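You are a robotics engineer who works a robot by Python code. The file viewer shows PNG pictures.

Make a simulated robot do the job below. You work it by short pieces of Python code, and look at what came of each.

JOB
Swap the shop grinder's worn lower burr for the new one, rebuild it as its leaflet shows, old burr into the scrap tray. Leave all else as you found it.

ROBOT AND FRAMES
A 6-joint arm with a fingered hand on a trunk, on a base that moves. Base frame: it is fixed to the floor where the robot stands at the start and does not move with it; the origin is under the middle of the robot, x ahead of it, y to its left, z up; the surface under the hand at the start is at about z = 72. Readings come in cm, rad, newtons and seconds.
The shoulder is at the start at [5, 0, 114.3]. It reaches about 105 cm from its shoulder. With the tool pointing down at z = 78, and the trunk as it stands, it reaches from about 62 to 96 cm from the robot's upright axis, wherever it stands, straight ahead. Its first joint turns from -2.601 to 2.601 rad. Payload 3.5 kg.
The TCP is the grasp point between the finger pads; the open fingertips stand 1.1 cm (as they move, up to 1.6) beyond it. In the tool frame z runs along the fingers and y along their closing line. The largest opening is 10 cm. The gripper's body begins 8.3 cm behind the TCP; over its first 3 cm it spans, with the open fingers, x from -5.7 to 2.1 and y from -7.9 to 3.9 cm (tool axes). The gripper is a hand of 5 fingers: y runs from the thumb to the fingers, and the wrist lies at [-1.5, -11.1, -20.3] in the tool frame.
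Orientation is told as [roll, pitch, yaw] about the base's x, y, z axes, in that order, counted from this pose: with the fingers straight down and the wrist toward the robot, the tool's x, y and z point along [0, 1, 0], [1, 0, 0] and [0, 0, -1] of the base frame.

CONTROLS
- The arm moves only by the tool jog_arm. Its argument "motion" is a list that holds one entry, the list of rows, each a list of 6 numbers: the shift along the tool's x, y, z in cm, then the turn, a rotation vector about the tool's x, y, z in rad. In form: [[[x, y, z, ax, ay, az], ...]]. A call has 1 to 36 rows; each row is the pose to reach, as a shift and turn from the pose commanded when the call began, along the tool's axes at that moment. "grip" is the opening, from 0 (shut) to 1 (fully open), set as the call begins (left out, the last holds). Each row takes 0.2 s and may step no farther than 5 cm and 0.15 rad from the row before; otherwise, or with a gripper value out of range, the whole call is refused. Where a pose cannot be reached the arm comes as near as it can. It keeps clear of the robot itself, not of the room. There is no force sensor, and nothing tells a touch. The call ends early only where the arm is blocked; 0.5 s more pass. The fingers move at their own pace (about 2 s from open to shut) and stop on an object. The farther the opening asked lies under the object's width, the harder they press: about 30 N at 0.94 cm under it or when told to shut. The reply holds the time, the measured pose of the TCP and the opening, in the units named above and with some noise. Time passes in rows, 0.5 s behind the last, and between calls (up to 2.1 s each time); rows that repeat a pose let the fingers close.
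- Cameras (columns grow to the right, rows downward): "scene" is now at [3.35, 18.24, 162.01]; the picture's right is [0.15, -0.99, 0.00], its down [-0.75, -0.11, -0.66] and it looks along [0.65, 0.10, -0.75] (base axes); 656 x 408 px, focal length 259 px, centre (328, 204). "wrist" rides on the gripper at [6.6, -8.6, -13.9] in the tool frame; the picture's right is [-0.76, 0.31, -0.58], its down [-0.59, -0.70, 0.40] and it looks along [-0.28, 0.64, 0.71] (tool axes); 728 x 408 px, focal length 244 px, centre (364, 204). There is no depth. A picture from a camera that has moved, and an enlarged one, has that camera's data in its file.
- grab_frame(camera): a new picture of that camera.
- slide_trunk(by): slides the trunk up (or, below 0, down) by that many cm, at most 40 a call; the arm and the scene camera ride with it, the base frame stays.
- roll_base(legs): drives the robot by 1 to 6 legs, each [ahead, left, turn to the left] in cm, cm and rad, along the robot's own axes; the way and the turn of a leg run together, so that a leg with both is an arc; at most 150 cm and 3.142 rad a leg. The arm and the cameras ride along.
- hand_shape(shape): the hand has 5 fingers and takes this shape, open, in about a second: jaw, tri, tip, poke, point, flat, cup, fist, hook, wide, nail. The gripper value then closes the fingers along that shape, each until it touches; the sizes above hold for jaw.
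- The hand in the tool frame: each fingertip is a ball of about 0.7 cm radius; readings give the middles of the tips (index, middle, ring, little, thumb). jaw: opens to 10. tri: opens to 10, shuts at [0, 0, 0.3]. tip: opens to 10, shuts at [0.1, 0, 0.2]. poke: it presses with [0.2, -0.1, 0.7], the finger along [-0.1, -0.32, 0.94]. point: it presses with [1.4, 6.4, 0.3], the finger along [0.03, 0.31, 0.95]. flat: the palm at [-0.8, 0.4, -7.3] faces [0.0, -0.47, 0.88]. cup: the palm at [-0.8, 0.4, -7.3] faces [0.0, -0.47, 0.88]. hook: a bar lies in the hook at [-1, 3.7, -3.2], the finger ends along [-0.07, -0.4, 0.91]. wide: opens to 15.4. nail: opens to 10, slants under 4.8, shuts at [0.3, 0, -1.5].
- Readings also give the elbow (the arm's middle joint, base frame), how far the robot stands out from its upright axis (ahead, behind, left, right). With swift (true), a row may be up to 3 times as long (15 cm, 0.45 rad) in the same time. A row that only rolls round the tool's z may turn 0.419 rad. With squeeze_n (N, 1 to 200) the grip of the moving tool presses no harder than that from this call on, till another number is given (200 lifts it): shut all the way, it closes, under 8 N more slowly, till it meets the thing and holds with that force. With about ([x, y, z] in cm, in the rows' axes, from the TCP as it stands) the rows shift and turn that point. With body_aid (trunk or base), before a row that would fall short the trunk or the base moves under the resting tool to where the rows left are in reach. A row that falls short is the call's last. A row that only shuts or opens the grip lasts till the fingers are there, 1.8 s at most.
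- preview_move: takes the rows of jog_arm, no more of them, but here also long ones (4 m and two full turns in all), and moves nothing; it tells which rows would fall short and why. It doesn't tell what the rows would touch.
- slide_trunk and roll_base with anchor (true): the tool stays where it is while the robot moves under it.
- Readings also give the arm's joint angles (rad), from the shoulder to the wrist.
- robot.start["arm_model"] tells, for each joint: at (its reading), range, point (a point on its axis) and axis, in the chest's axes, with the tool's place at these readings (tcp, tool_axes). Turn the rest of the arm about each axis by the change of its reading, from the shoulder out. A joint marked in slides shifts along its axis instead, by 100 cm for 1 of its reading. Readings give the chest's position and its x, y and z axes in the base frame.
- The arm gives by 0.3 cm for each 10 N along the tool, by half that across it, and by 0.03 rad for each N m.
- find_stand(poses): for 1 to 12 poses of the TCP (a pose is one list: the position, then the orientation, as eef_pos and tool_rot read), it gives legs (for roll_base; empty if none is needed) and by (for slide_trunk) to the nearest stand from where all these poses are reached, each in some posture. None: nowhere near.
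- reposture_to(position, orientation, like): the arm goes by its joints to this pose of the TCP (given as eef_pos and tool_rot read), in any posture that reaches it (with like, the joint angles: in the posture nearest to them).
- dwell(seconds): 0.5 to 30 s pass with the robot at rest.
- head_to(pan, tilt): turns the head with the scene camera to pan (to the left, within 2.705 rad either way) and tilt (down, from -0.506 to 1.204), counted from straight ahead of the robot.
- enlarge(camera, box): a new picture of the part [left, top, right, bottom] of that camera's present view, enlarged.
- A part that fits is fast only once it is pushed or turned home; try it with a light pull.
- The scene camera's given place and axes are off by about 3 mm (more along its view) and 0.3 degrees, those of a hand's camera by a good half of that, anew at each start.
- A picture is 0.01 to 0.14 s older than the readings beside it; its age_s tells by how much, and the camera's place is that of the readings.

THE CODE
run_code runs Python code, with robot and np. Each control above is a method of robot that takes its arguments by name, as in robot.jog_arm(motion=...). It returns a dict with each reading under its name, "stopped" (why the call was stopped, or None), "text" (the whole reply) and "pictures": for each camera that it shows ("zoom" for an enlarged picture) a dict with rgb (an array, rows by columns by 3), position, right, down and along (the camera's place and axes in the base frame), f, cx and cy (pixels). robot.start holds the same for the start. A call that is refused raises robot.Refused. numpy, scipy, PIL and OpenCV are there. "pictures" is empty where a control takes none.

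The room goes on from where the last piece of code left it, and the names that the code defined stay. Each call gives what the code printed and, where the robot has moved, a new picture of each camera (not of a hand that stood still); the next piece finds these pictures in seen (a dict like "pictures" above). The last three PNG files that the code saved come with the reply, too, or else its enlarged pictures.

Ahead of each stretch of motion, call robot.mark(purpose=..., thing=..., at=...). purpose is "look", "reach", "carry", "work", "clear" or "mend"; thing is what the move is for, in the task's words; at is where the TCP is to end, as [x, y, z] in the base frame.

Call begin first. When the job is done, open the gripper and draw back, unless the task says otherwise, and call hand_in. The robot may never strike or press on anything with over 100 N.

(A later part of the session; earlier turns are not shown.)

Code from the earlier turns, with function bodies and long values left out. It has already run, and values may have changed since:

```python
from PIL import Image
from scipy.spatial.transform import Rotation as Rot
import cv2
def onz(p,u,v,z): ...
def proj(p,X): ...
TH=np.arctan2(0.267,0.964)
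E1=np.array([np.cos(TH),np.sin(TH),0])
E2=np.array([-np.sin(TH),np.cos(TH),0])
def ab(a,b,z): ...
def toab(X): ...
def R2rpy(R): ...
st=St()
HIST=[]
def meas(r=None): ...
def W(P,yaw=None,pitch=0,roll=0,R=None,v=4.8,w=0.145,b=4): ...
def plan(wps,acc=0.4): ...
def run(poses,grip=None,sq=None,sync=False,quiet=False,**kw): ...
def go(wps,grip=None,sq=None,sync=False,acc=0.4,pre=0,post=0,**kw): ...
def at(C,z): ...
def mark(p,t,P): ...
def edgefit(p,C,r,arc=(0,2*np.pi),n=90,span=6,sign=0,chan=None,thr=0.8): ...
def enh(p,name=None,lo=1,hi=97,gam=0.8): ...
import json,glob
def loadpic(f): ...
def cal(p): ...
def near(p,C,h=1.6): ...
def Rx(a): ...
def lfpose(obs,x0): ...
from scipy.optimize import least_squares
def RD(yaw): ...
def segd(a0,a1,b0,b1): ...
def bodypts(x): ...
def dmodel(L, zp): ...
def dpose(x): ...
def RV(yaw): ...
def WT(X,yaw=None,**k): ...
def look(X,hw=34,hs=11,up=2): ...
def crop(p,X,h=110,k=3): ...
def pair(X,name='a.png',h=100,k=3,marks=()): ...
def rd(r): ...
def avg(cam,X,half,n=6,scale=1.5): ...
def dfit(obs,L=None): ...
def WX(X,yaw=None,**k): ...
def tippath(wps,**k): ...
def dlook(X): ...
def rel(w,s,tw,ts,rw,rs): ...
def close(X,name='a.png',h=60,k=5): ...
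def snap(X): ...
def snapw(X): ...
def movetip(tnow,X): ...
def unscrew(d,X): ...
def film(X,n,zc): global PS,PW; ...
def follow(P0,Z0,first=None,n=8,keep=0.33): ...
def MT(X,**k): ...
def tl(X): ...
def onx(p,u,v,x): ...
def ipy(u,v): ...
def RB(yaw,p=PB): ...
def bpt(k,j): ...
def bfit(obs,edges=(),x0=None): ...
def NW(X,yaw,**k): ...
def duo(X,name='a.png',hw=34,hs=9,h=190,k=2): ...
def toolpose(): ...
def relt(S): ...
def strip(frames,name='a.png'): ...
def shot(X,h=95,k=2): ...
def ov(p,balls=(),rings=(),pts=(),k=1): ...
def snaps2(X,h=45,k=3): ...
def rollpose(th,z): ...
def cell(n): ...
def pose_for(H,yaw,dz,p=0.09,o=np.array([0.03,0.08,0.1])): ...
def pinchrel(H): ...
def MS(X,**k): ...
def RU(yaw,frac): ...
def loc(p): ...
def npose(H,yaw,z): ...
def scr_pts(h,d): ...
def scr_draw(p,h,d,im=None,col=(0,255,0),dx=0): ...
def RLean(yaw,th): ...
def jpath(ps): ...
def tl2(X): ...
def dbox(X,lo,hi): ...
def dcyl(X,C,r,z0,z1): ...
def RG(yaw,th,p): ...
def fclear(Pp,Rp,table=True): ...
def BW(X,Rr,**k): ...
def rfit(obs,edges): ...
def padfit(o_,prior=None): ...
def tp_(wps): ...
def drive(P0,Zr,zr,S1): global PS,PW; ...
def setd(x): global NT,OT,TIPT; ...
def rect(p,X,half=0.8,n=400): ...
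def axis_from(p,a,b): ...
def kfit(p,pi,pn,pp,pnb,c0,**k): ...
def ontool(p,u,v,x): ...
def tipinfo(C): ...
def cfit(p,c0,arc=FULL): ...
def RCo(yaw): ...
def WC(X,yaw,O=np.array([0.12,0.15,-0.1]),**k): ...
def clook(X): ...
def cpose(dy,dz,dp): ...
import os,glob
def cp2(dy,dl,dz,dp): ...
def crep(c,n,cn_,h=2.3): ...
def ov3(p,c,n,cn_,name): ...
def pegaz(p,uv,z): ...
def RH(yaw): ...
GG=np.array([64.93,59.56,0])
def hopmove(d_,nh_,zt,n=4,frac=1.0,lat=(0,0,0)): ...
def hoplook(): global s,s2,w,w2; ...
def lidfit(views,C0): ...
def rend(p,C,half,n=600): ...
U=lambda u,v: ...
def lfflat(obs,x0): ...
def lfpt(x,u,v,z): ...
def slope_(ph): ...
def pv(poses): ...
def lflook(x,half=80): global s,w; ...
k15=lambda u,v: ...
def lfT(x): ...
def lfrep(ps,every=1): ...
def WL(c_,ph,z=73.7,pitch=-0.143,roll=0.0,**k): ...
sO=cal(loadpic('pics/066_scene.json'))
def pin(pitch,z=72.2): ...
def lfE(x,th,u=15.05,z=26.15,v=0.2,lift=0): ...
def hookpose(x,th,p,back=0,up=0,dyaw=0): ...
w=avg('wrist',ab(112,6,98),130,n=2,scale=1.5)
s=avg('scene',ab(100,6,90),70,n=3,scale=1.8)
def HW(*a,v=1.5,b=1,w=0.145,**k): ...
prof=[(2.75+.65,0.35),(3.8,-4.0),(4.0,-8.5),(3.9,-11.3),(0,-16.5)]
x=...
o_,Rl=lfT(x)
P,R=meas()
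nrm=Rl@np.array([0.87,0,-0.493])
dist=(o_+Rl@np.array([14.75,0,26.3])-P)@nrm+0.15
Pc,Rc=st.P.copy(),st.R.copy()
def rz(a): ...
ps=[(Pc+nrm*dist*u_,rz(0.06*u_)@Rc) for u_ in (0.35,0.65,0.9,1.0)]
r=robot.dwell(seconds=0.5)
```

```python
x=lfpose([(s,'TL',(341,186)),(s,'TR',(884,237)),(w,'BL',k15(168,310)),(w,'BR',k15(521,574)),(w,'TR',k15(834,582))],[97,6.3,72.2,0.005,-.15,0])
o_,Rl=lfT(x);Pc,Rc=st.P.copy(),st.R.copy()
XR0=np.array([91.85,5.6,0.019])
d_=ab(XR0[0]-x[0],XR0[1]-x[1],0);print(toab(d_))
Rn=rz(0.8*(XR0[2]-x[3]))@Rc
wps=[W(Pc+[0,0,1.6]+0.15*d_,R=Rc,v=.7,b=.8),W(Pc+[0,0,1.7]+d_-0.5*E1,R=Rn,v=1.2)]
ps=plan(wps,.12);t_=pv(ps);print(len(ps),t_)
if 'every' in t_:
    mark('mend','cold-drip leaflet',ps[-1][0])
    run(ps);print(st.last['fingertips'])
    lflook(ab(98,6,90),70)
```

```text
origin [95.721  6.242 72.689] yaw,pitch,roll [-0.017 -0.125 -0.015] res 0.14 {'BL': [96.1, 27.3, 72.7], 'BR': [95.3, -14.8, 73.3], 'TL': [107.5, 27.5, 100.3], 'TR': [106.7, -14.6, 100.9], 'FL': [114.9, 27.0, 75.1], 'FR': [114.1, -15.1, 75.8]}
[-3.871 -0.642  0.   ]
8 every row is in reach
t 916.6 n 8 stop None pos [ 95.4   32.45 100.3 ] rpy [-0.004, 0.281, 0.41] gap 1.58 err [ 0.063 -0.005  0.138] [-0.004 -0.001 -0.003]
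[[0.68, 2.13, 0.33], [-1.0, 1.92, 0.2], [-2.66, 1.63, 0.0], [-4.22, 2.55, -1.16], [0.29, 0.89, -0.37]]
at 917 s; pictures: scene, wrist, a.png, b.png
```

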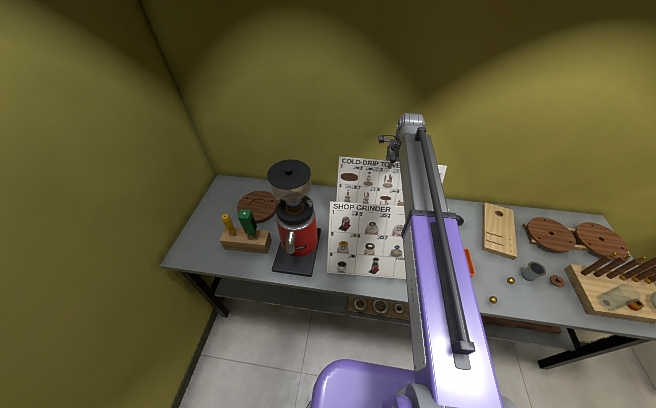

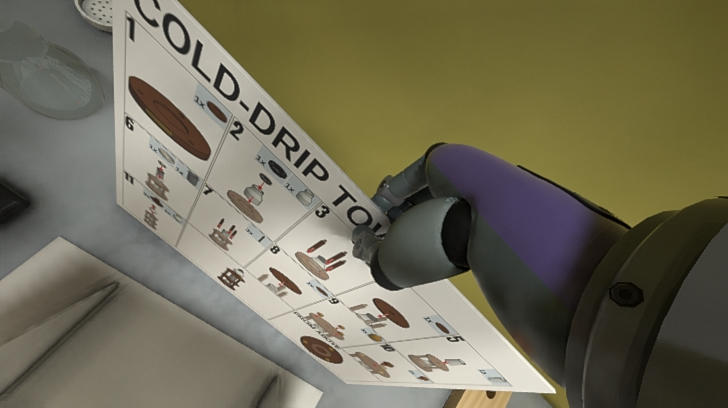

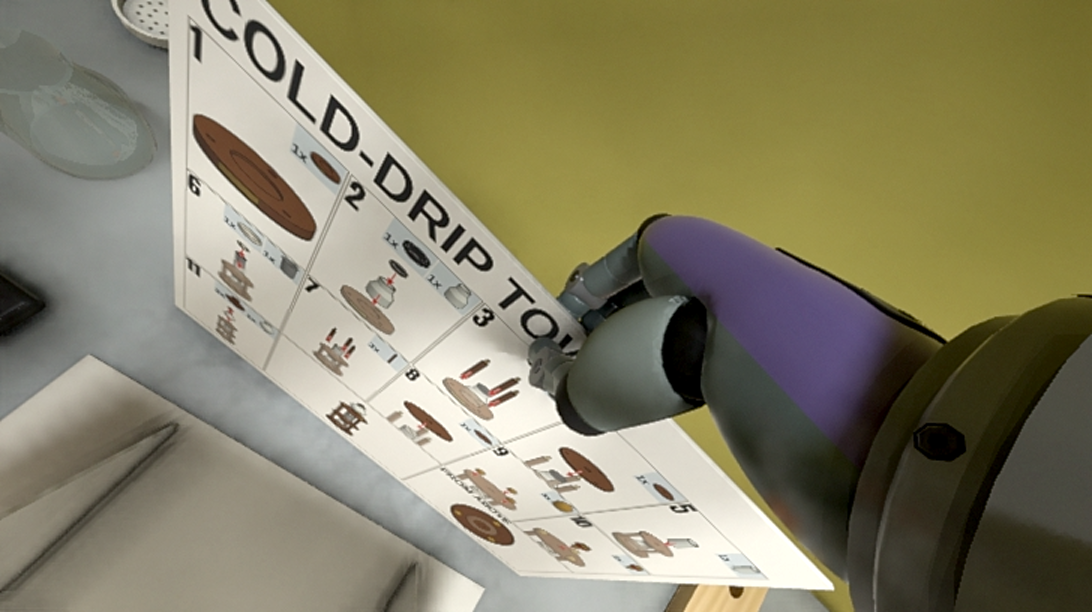

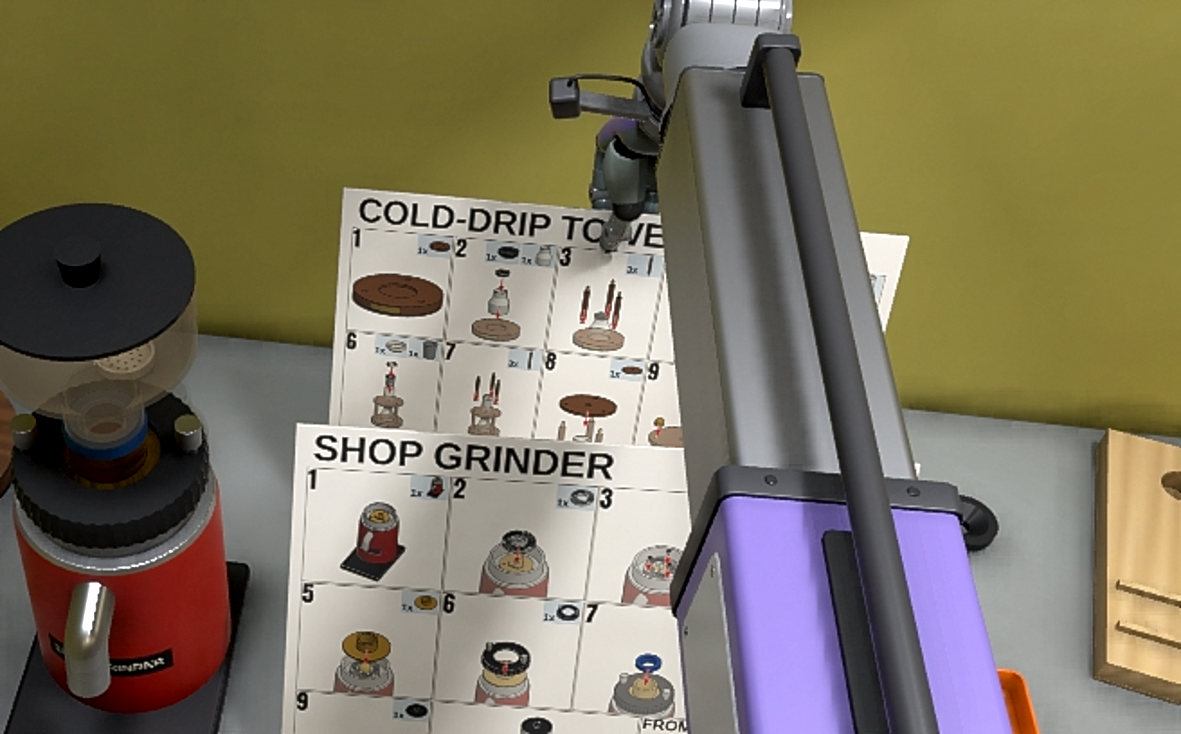

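```python
x=lfpose([(s,'TL',(343,187)),(s,'TR',(909,236)),(w,'BL',k15(176,305)),(w,'BR',k15(519,575)),(w,'TR',k15(834,589))],[92,5.6,74,0.005,-.15,0])
o_,Rl=lfT(x);Pc,Rc=st.P.copy(),st.R.copy();prel=Rl.T@(Pc-o_);Rrel=Rl.T@Rc
def WR_(pitch,z,**k):
    Rl_=Rot.from_euler('ZYX',[TH+XR0[2],pitch,0]).as_matrix();return W(ab(XR0[0],XR0[1],z)+Rl_@prel,R=Rl_@Rrel,**k)
wps=[WR_(x[4],73.2,v=.7,b=.5),WR_(x[4]*0.9,72.45,v=.5,b=.3),WR_(x[4]*0.45,72.35,v=.9,w=.04,b=1),WR_(0,72.35,v=.9,w=.04)]
ps=plan(wps,.12);t_=pv(ps);print(len(ps),t_,toab(ps[-1][0]),R2rpy(ps[-1][1]))
wallgap=lambda ps:round(115.2-max(max(toab(P+R@np.array([0,y_,z_]))[0] for y_,z_ in prof) for P,R in ps),1)
print('wall gap',wallgap(ps))
if 'every' in t_ and wallgap(ps)>1 and abs(x[0]-92)<2:
    mark('mend','cold-drip leaflet',ps[-1][0])
    run(ps);print(st.last['fingertips'])
    lflook(ab(98,6,90),70)
```

```text
origin [91.61   5.389 74.387] yaw,pitch,roll [-0.013 -0.131 -0.023] res 0.18 {'BL': [91.9, 26.4, 74.2], 'BR': [91.2, -15.6, 75.2], 'TL': [103.1, 26.9, 101.9], 'TR': [102.5, -15.2, 102.9], 'FL': [110.7, 26.2, 76.8], 'FR': [110.1, -15.9, 77.7]}
10 every row is in reach [104.052   5.822  96.751] [0.047 0.405 0.463]
wall gap 3.2
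t 919.1 n 10 stop None pos [98.7  33.58 96.94] rpy [0.049, 0.404, 0.462] gap 1.48 err [-0.023  0.196  0.189] [ 0.002 -0.    -0.002]
[[0.38, 2.12, 0.31], [-1.06, 1.96, 0.26], [-2.68, 1.72, -0.14], [-4.22, 2.55, -1.16], [0.2, 0.85, -0.21]]
at 919 s; pictures: scene, wrist, a.png, b.png
```

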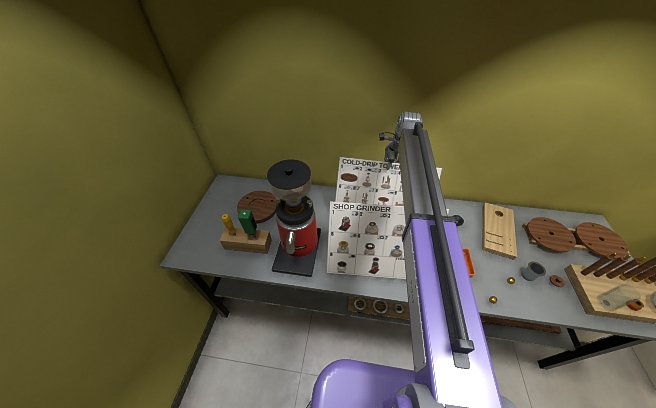

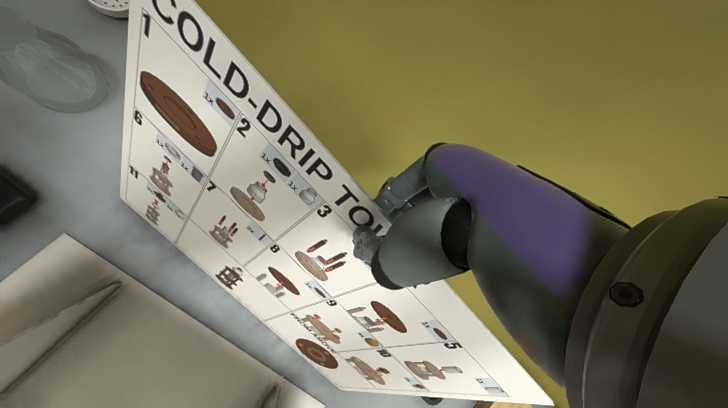

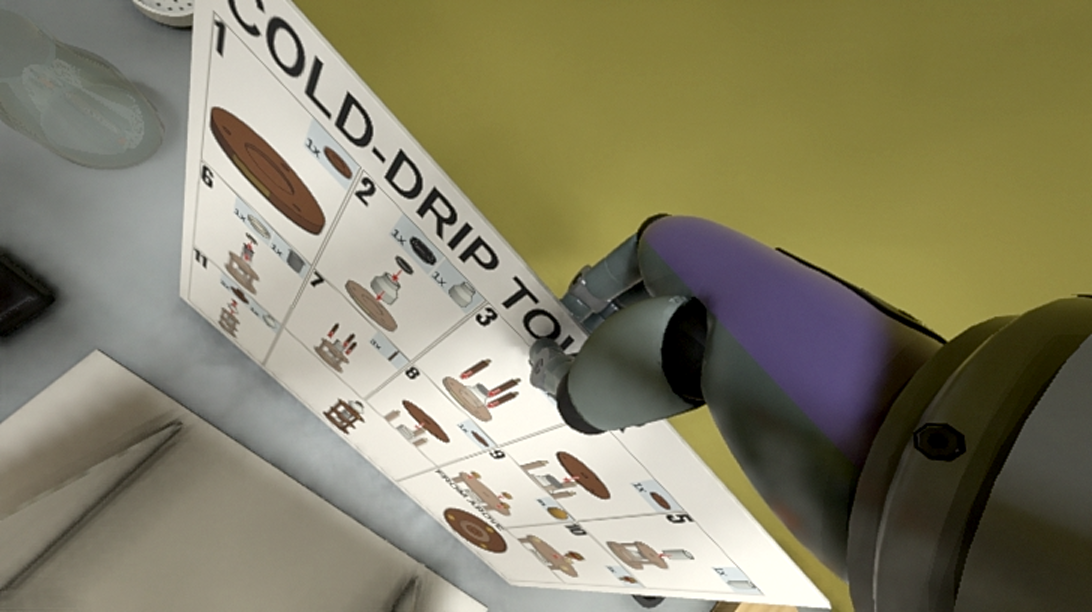

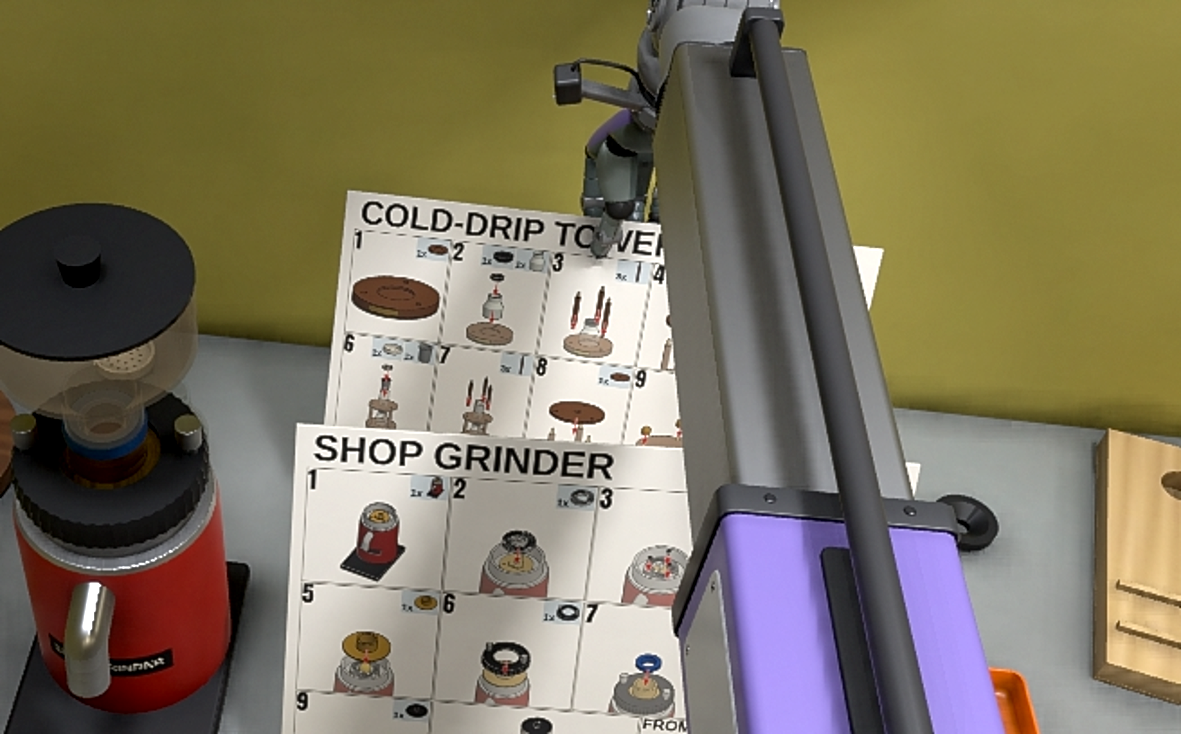

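```python
x=lfpose([(s,'TL',(347,190)),(s,'TR',(884,249)),(w,'BL',k15(179,295)),(w,'BR',k15(509,584)),(w,'TR',k15(830,608))],[92,5.6,72.3,0.005,0,0])
Pc,Rc=st.P.copy(),st.R.copy()
END=ab(78,-30,108)
wps=[W(Pc-3.6*Rc[:,2],R=Rc@Rx(-0.06),v=2,b=1.5),W(ab(103.5,4,105),R=RB(0.4,0.15),b=3),W(ab(90,-14,108),R=RB(0.2,0.0),b=10),W(END,R=RB(-0.1,0))]
ps=plan(wps);t_=pv(ps);print(len(ps),t_,'wall gap',wallgap(ps))
if 'every' in t_ and abs(x[0]-91.85)<1.5 and abs(x[4])<0.06 and wallgap(ps)>1:
    mark('clear','cold-drip leaflet',END)
    run([(Pc,Rc)],grip=0.5);print(st.last['fingertips'])
    assert st.last['finger_gap']>4
    run(ps)
    s=avg('scene',ab(88,20,85),100,n=3,scale=1.8);enh(s,'b.png',hi=99.5,gam=.9)
```

```text
origin [91.693  6.353 72.349] yaw,pitch,roll [-0.024  0.003  0.004] res 0.19 {'BL': [92.2, 27.4, 72.7], 'BR': [91.2, -14.7, 72.6], 'TL': [107.0, 26.9, 98.7], 'TR': [106.0, -15.1, 98.5], 'FL': [111.2, 26.9, 72.8], 'FR': [110.2, -15.1, 72.6]}
15 every row is in reach wall gap 2.5
t 921.1 n 1 stop None pos [98.75 33.53 96.91] rpy [0.048, 0.405, 0.46] gap 5.82 err [0.027 0.146 0.159] [ 0.001  0.    -0.003]
[[0.66, 3.63, 0.4], [-1.08, 3.44, 0.38], [-2.68, 3.25, 0.1], [-4.22, 3.91, -1.34], [-0.03, -3.32, 0.29]]
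t 924.9 n 15 stop None pos [ 83.05  -8.04 107.97] rpy [0.003, -0.003, -0.098] gap 5.26 err [-0.128  0.052 -0.03 ] [ 0.003 -0.003  0.002]
at 925 s; pictures: scene, wrist, b.png
```

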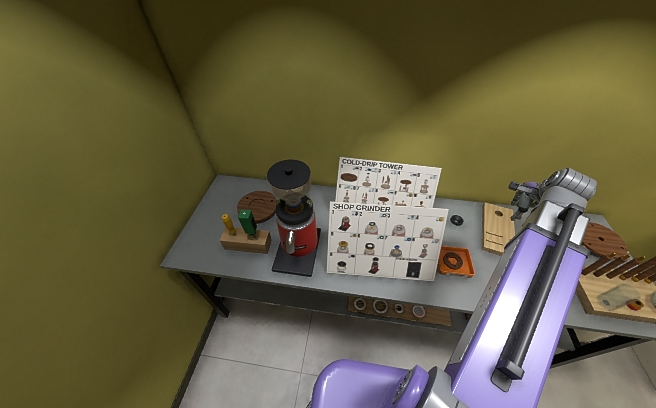

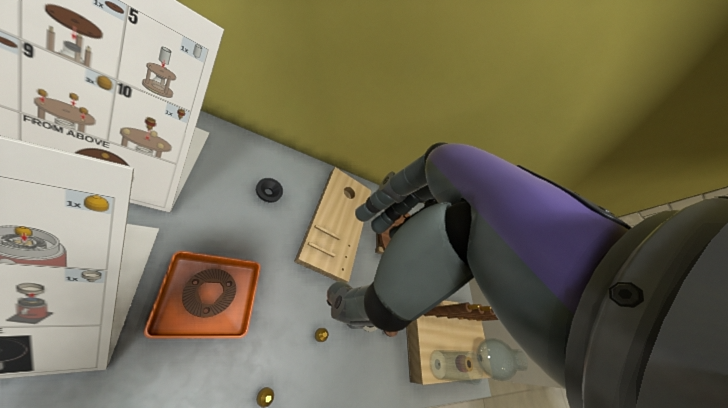

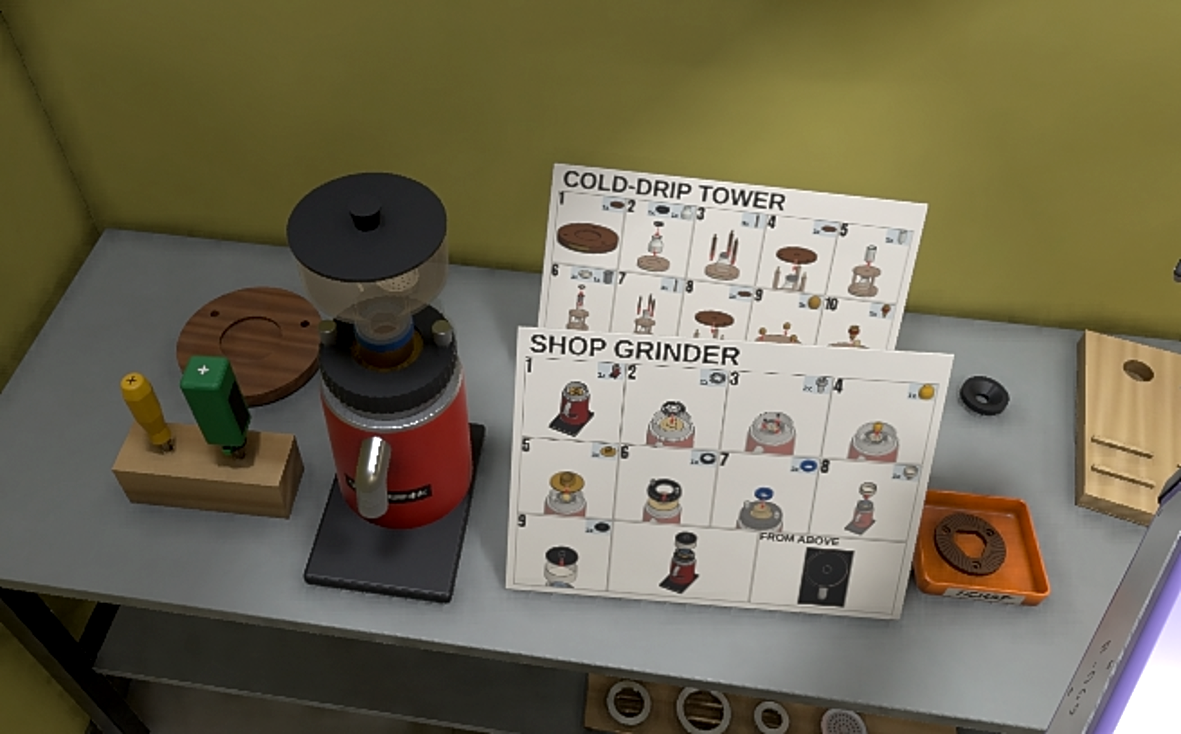

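```python
xf_=lfflat([(s,'TL',(518,326)),(s,'TR',(954,353)),(s,'BL',(506,587)),(s,'BR',(901,618))],[68,5,0.07]);xr_=lfflat([(s,'TL',(554,163)),(s,'TR',(927,204))],[92,5,0.0])
z=avg('scene',ab(75,5.5,85),42,n=6,scale=2.0);enh(z,'a.png',hi=99.5,gam=1.0)
def top(p,z0=73.0):
    A=np.linspace(118,56,496);B=np.linspace(85,-95,1440);X=A[:,None,None]*E1+B[None,:,None]*E2+[0,0,z0]
    uv=proj(p,X).astype(np.float32);return cv2.remap(enh(p,hi=99.5,gam=.8)['rgb'],uv[...,0]-.5,uv[...,1]-.5,cv2.INTER_CUBIC)
fs=sorted(glob.glob('pics/*_scene.json'),key=lambda f:int(os.path.basename(f).split('_')[0]))
for f in fs[:12]:
    d=json.load(open(f));print(f,np.round(d['position'],1),np.round(d['along'],2))
pn=cal(robot.grab_frame(camera='scene')['pictures']['scene'])
Image.fromarray(np.vstack([top(sO),top(pn)])).save('b.png')
g=avg('scene',ab(77,50,92),52,n=6,scale=1.6)
Image.fromarray(np.hstack([rend(cal(loadpic('pics/009_zoom.json')),ab(77,48,93),26,700),rend(g,ab(77,48,93),26,700)])).save('c.png')
```

```text
flat [67.997  5.239  0.068] res 0.11
flat [92.034  6.175 -0.021] res 0.06
pics/000_scene.json [  3.4  18.2 162. ] [ 0.65  0.1  -0.75]
pics/001_scene.json [  3.4  18.2 162. ] [ 0.65  0.1  -0.75]
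pics/020_scene.json [ 21.6  19.8 162. ] [ 0.6   0.27 -0.75]
pics/021_scene.json [ 21.6  19.8 162. ] [ 0.6   0.27 -0.75]
pics/022_scene.json [ 21.6  19.8 162. ] [ 0.6   0.27 -0.75]
pics/023_scene.json [ 21.6  19.8 162. ] [ 0.6   0.27 -0.75]
pics/028_scene.json [ 21.6  19.8 162. ] [ 0.6   0.27 -0.75]
pics/031_scene.json [ 21.5  20.  162. ] [ 0.6   0.27 -0.75]
pics/039_scene.json [ 21.5  20.  162. ] [ 0.6   0.27 -0.75]
pics/041_scene.json [ 21.5  20.  162. ] [ 0.6   0.27 -0.75]
pics/052_scene.json [ 21.5  20.  162. ] [ 0.6   0.27 -0.75]
pics/055_scene.json [ 21.5  20.  168.3] [ 0.6   0.27 -0.75]
at 925 s; pictures: a.png, b.png, c.png
```

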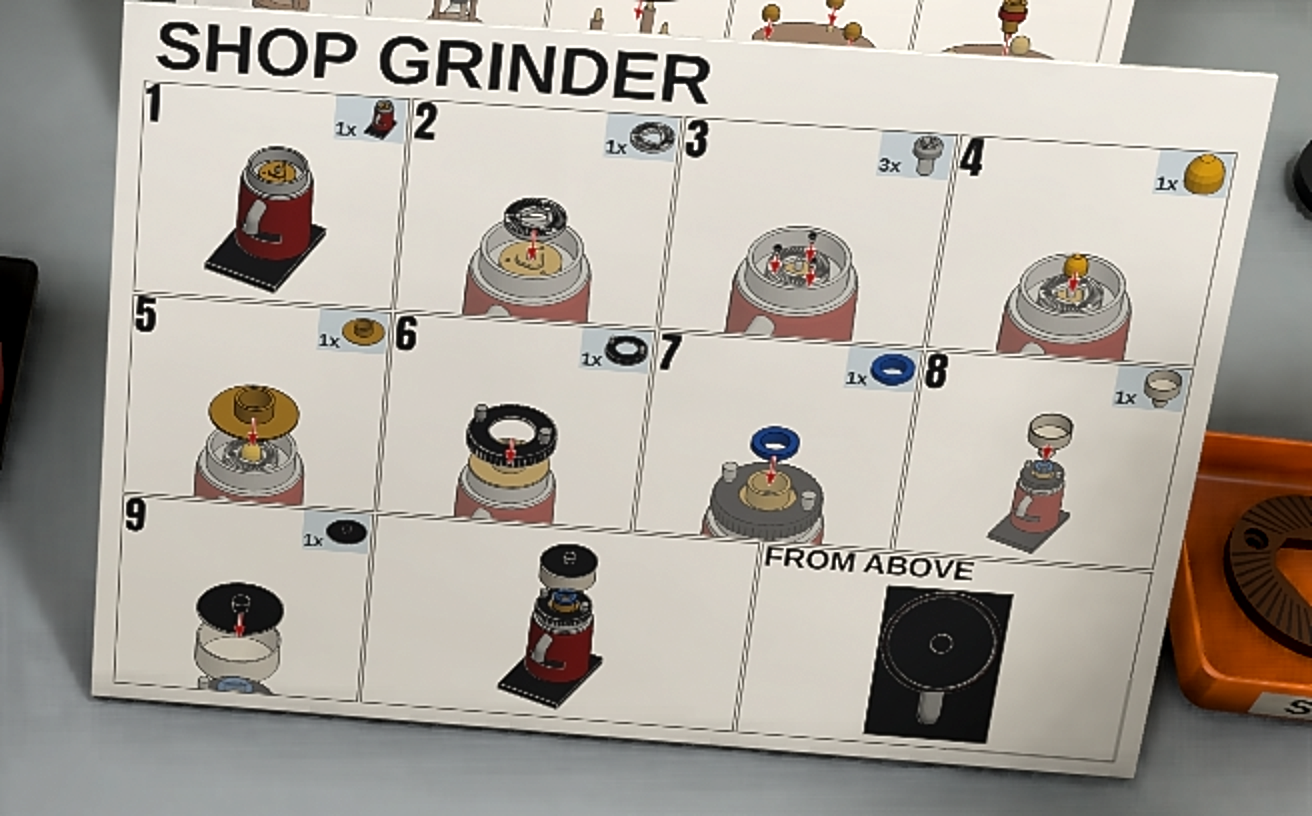

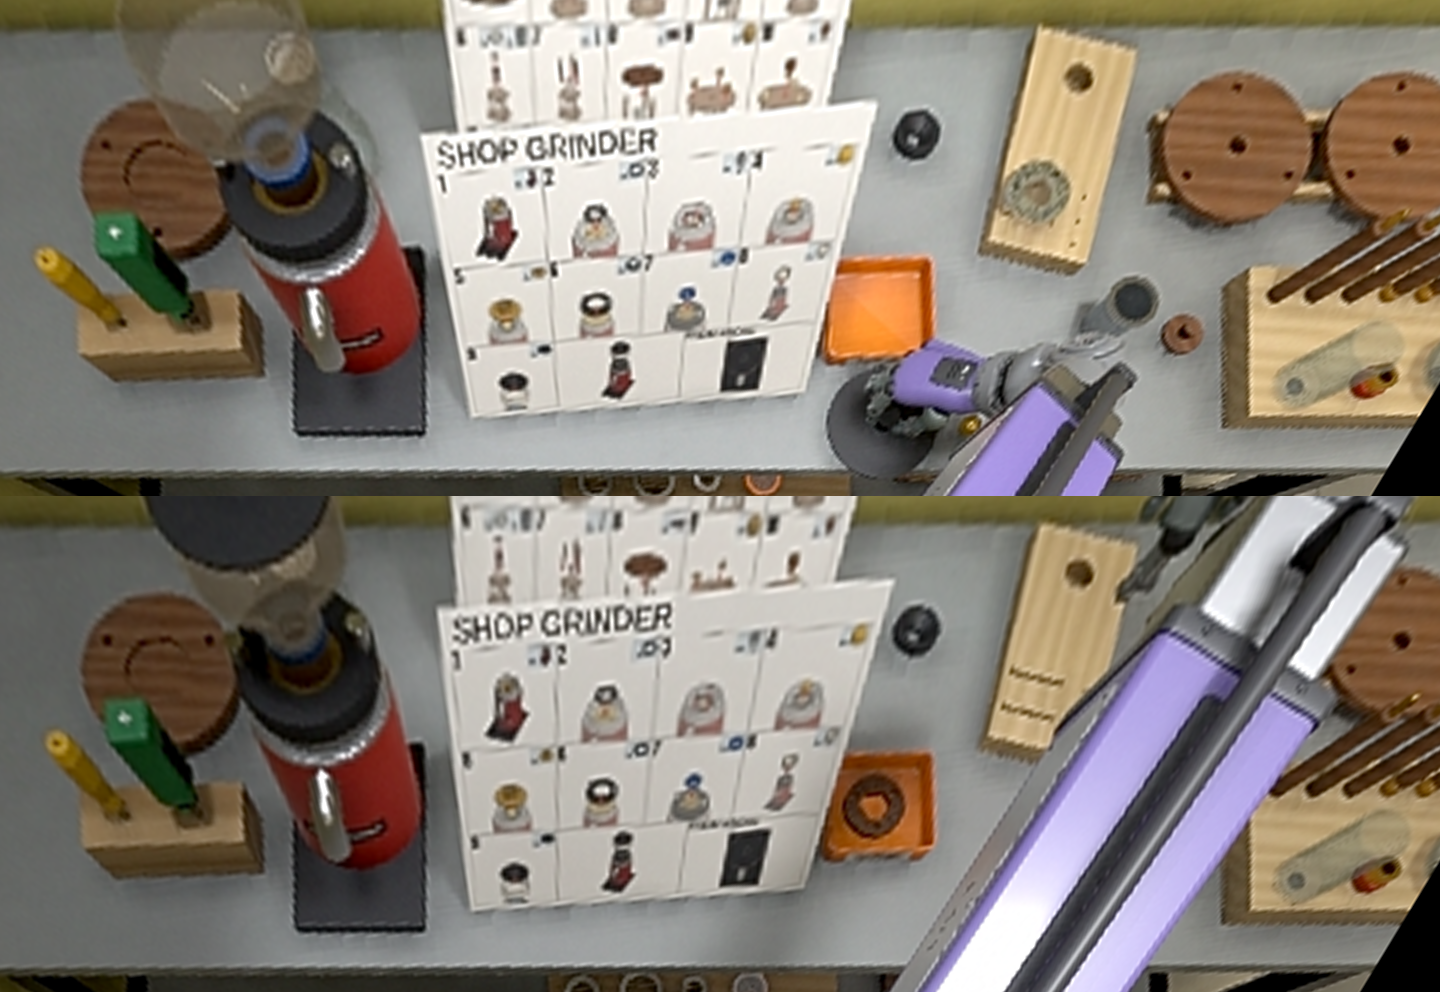

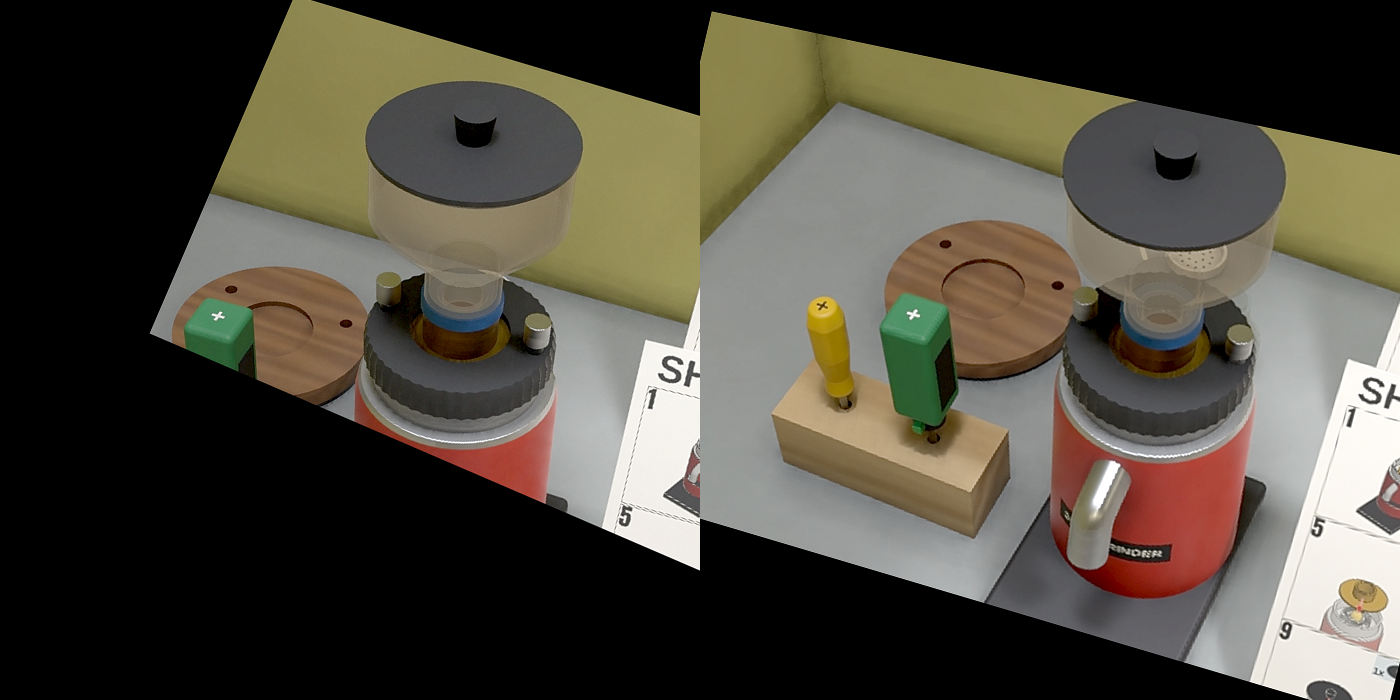

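```python
def gz(p,name):
    q=enh(p,hi=99,gam=.7);out={}
    C=np.array([64.92,59.56,0])
    for k_,z0,r_,sp in (('neckbase',96.38,2.7,5),('hole',96.93,3.63,5),('gbot',99.1,2.9,5),('gtop',100.1,2.88,5)):
        zz=z0
        for it in range(3):
            pts=edgefit(q,at(C,zz),r_,near(q,C,0.7),n=40,span=sp if it==0 else 3,thr=.6)
            zz=least_squares(lambda x:[np.linalg.norm(onz(q,u,v,x[0])[:2]-C[:2])-r_ for u,v in pts],[zz],loss='cauchy',f_scale=.02).x[0]
        out[k_]=zz
    print(name,{k_:round(float(v),2) for k_,v in out.items()},'gasket bottom over neck base %.2f, top %.2f'%(out['gbot']-out['neckbase'],out['gtop']-out['neckbase']))
for k_ in ('009','024','076'): gz(cal(loadpic('pics/%s_zoom.json'%k_)),'first '+k_)
gn=avg('scene',at(GG,100),34,n=8,scale=1.0);gz(gn,'now');gn2=avg('scene',at(GG,100),34,n=8,scale=1.0);gz(gn2,'now')
for h in HIST[:22]:
    if abs(h[0][1]-53)<3 and h[0][2]>108: print(np.round(h[0],2),np.round(h[2]-h[0],2),h[4],h[5])
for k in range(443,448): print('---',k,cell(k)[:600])
Image.fromarray(np.hstack([rend(cal(loadpic('pics/076_zoom.json')),at(GG,99),6),rend(gn,at(GG,99),6)])).save('a.png')
```

```text
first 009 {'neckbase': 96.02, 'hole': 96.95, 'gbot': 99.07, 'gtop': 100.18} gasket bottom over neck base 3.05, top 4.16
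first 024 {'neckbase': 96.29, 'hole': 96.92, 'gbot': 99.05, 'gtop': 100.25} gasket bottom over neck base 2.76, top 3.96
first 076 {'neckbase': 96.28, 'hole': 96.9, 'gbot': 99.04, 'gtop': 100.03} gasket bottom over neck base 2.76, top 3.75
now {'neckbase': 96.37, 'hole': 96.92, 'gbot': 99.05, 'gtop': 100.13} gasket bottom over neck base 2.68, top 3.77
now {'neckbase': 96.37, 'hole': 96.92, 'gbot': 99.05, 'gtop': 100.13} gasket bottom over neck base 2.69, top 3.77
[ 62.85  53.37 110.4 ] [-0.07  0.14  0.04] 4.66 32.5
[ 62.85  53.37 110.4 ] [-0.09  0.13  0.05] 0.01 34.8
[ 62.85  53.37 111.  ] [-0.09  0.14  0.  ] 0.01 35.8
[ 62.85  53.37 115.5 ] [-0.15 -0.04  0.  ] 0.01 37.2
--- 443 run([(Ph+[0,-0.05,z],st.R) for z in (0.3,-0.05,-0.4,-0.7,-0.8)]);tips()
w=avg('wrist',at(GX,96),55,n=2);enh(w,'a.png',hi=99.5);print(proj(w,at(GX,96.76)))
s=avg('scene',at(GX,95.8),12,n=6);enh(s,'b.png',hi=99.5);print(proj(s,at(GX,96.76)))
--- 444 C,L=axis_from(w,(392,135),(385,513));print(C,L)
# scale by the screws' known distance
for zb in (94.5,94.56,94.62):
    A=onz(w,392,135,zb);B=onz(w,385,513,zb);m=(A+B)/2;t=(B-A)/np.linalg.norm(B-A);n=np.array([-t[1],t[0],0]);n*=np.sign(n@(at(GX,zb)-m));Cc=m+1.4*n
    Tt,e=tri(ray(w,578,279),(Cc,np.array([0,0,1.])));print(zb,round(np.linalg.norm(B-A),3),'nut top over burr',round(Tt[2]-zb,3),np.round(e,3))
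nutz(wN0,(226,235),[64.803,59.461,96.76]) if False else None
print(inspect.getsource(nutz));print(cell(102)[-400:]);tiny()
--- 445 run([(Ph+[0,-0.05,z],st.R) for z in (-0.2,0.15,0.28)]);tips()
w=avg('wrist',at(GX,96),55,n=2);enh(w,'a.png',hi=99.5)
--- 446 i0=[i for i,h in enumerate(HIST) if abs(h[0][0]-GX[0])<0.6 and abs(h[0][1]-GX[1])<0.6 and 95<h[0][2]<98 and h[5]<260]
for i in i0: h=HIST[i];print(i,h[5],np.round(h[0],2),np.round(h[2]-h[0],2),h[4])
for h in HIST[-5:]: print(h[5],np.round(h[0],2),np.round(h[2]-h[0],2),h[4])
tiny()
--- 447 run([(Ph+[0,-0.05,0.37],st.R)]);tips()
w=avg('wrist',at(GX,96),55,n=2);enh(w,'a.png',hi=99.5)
at 925 s; pictures: a.png
```

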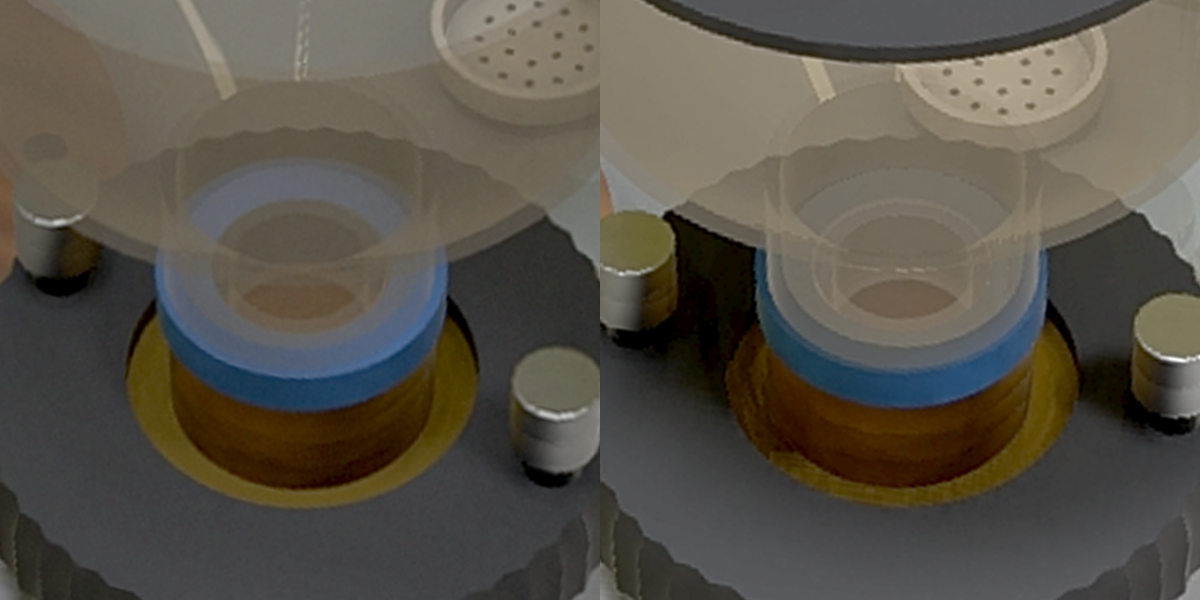

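Request:
hand_in()

```text
Handed in.
```

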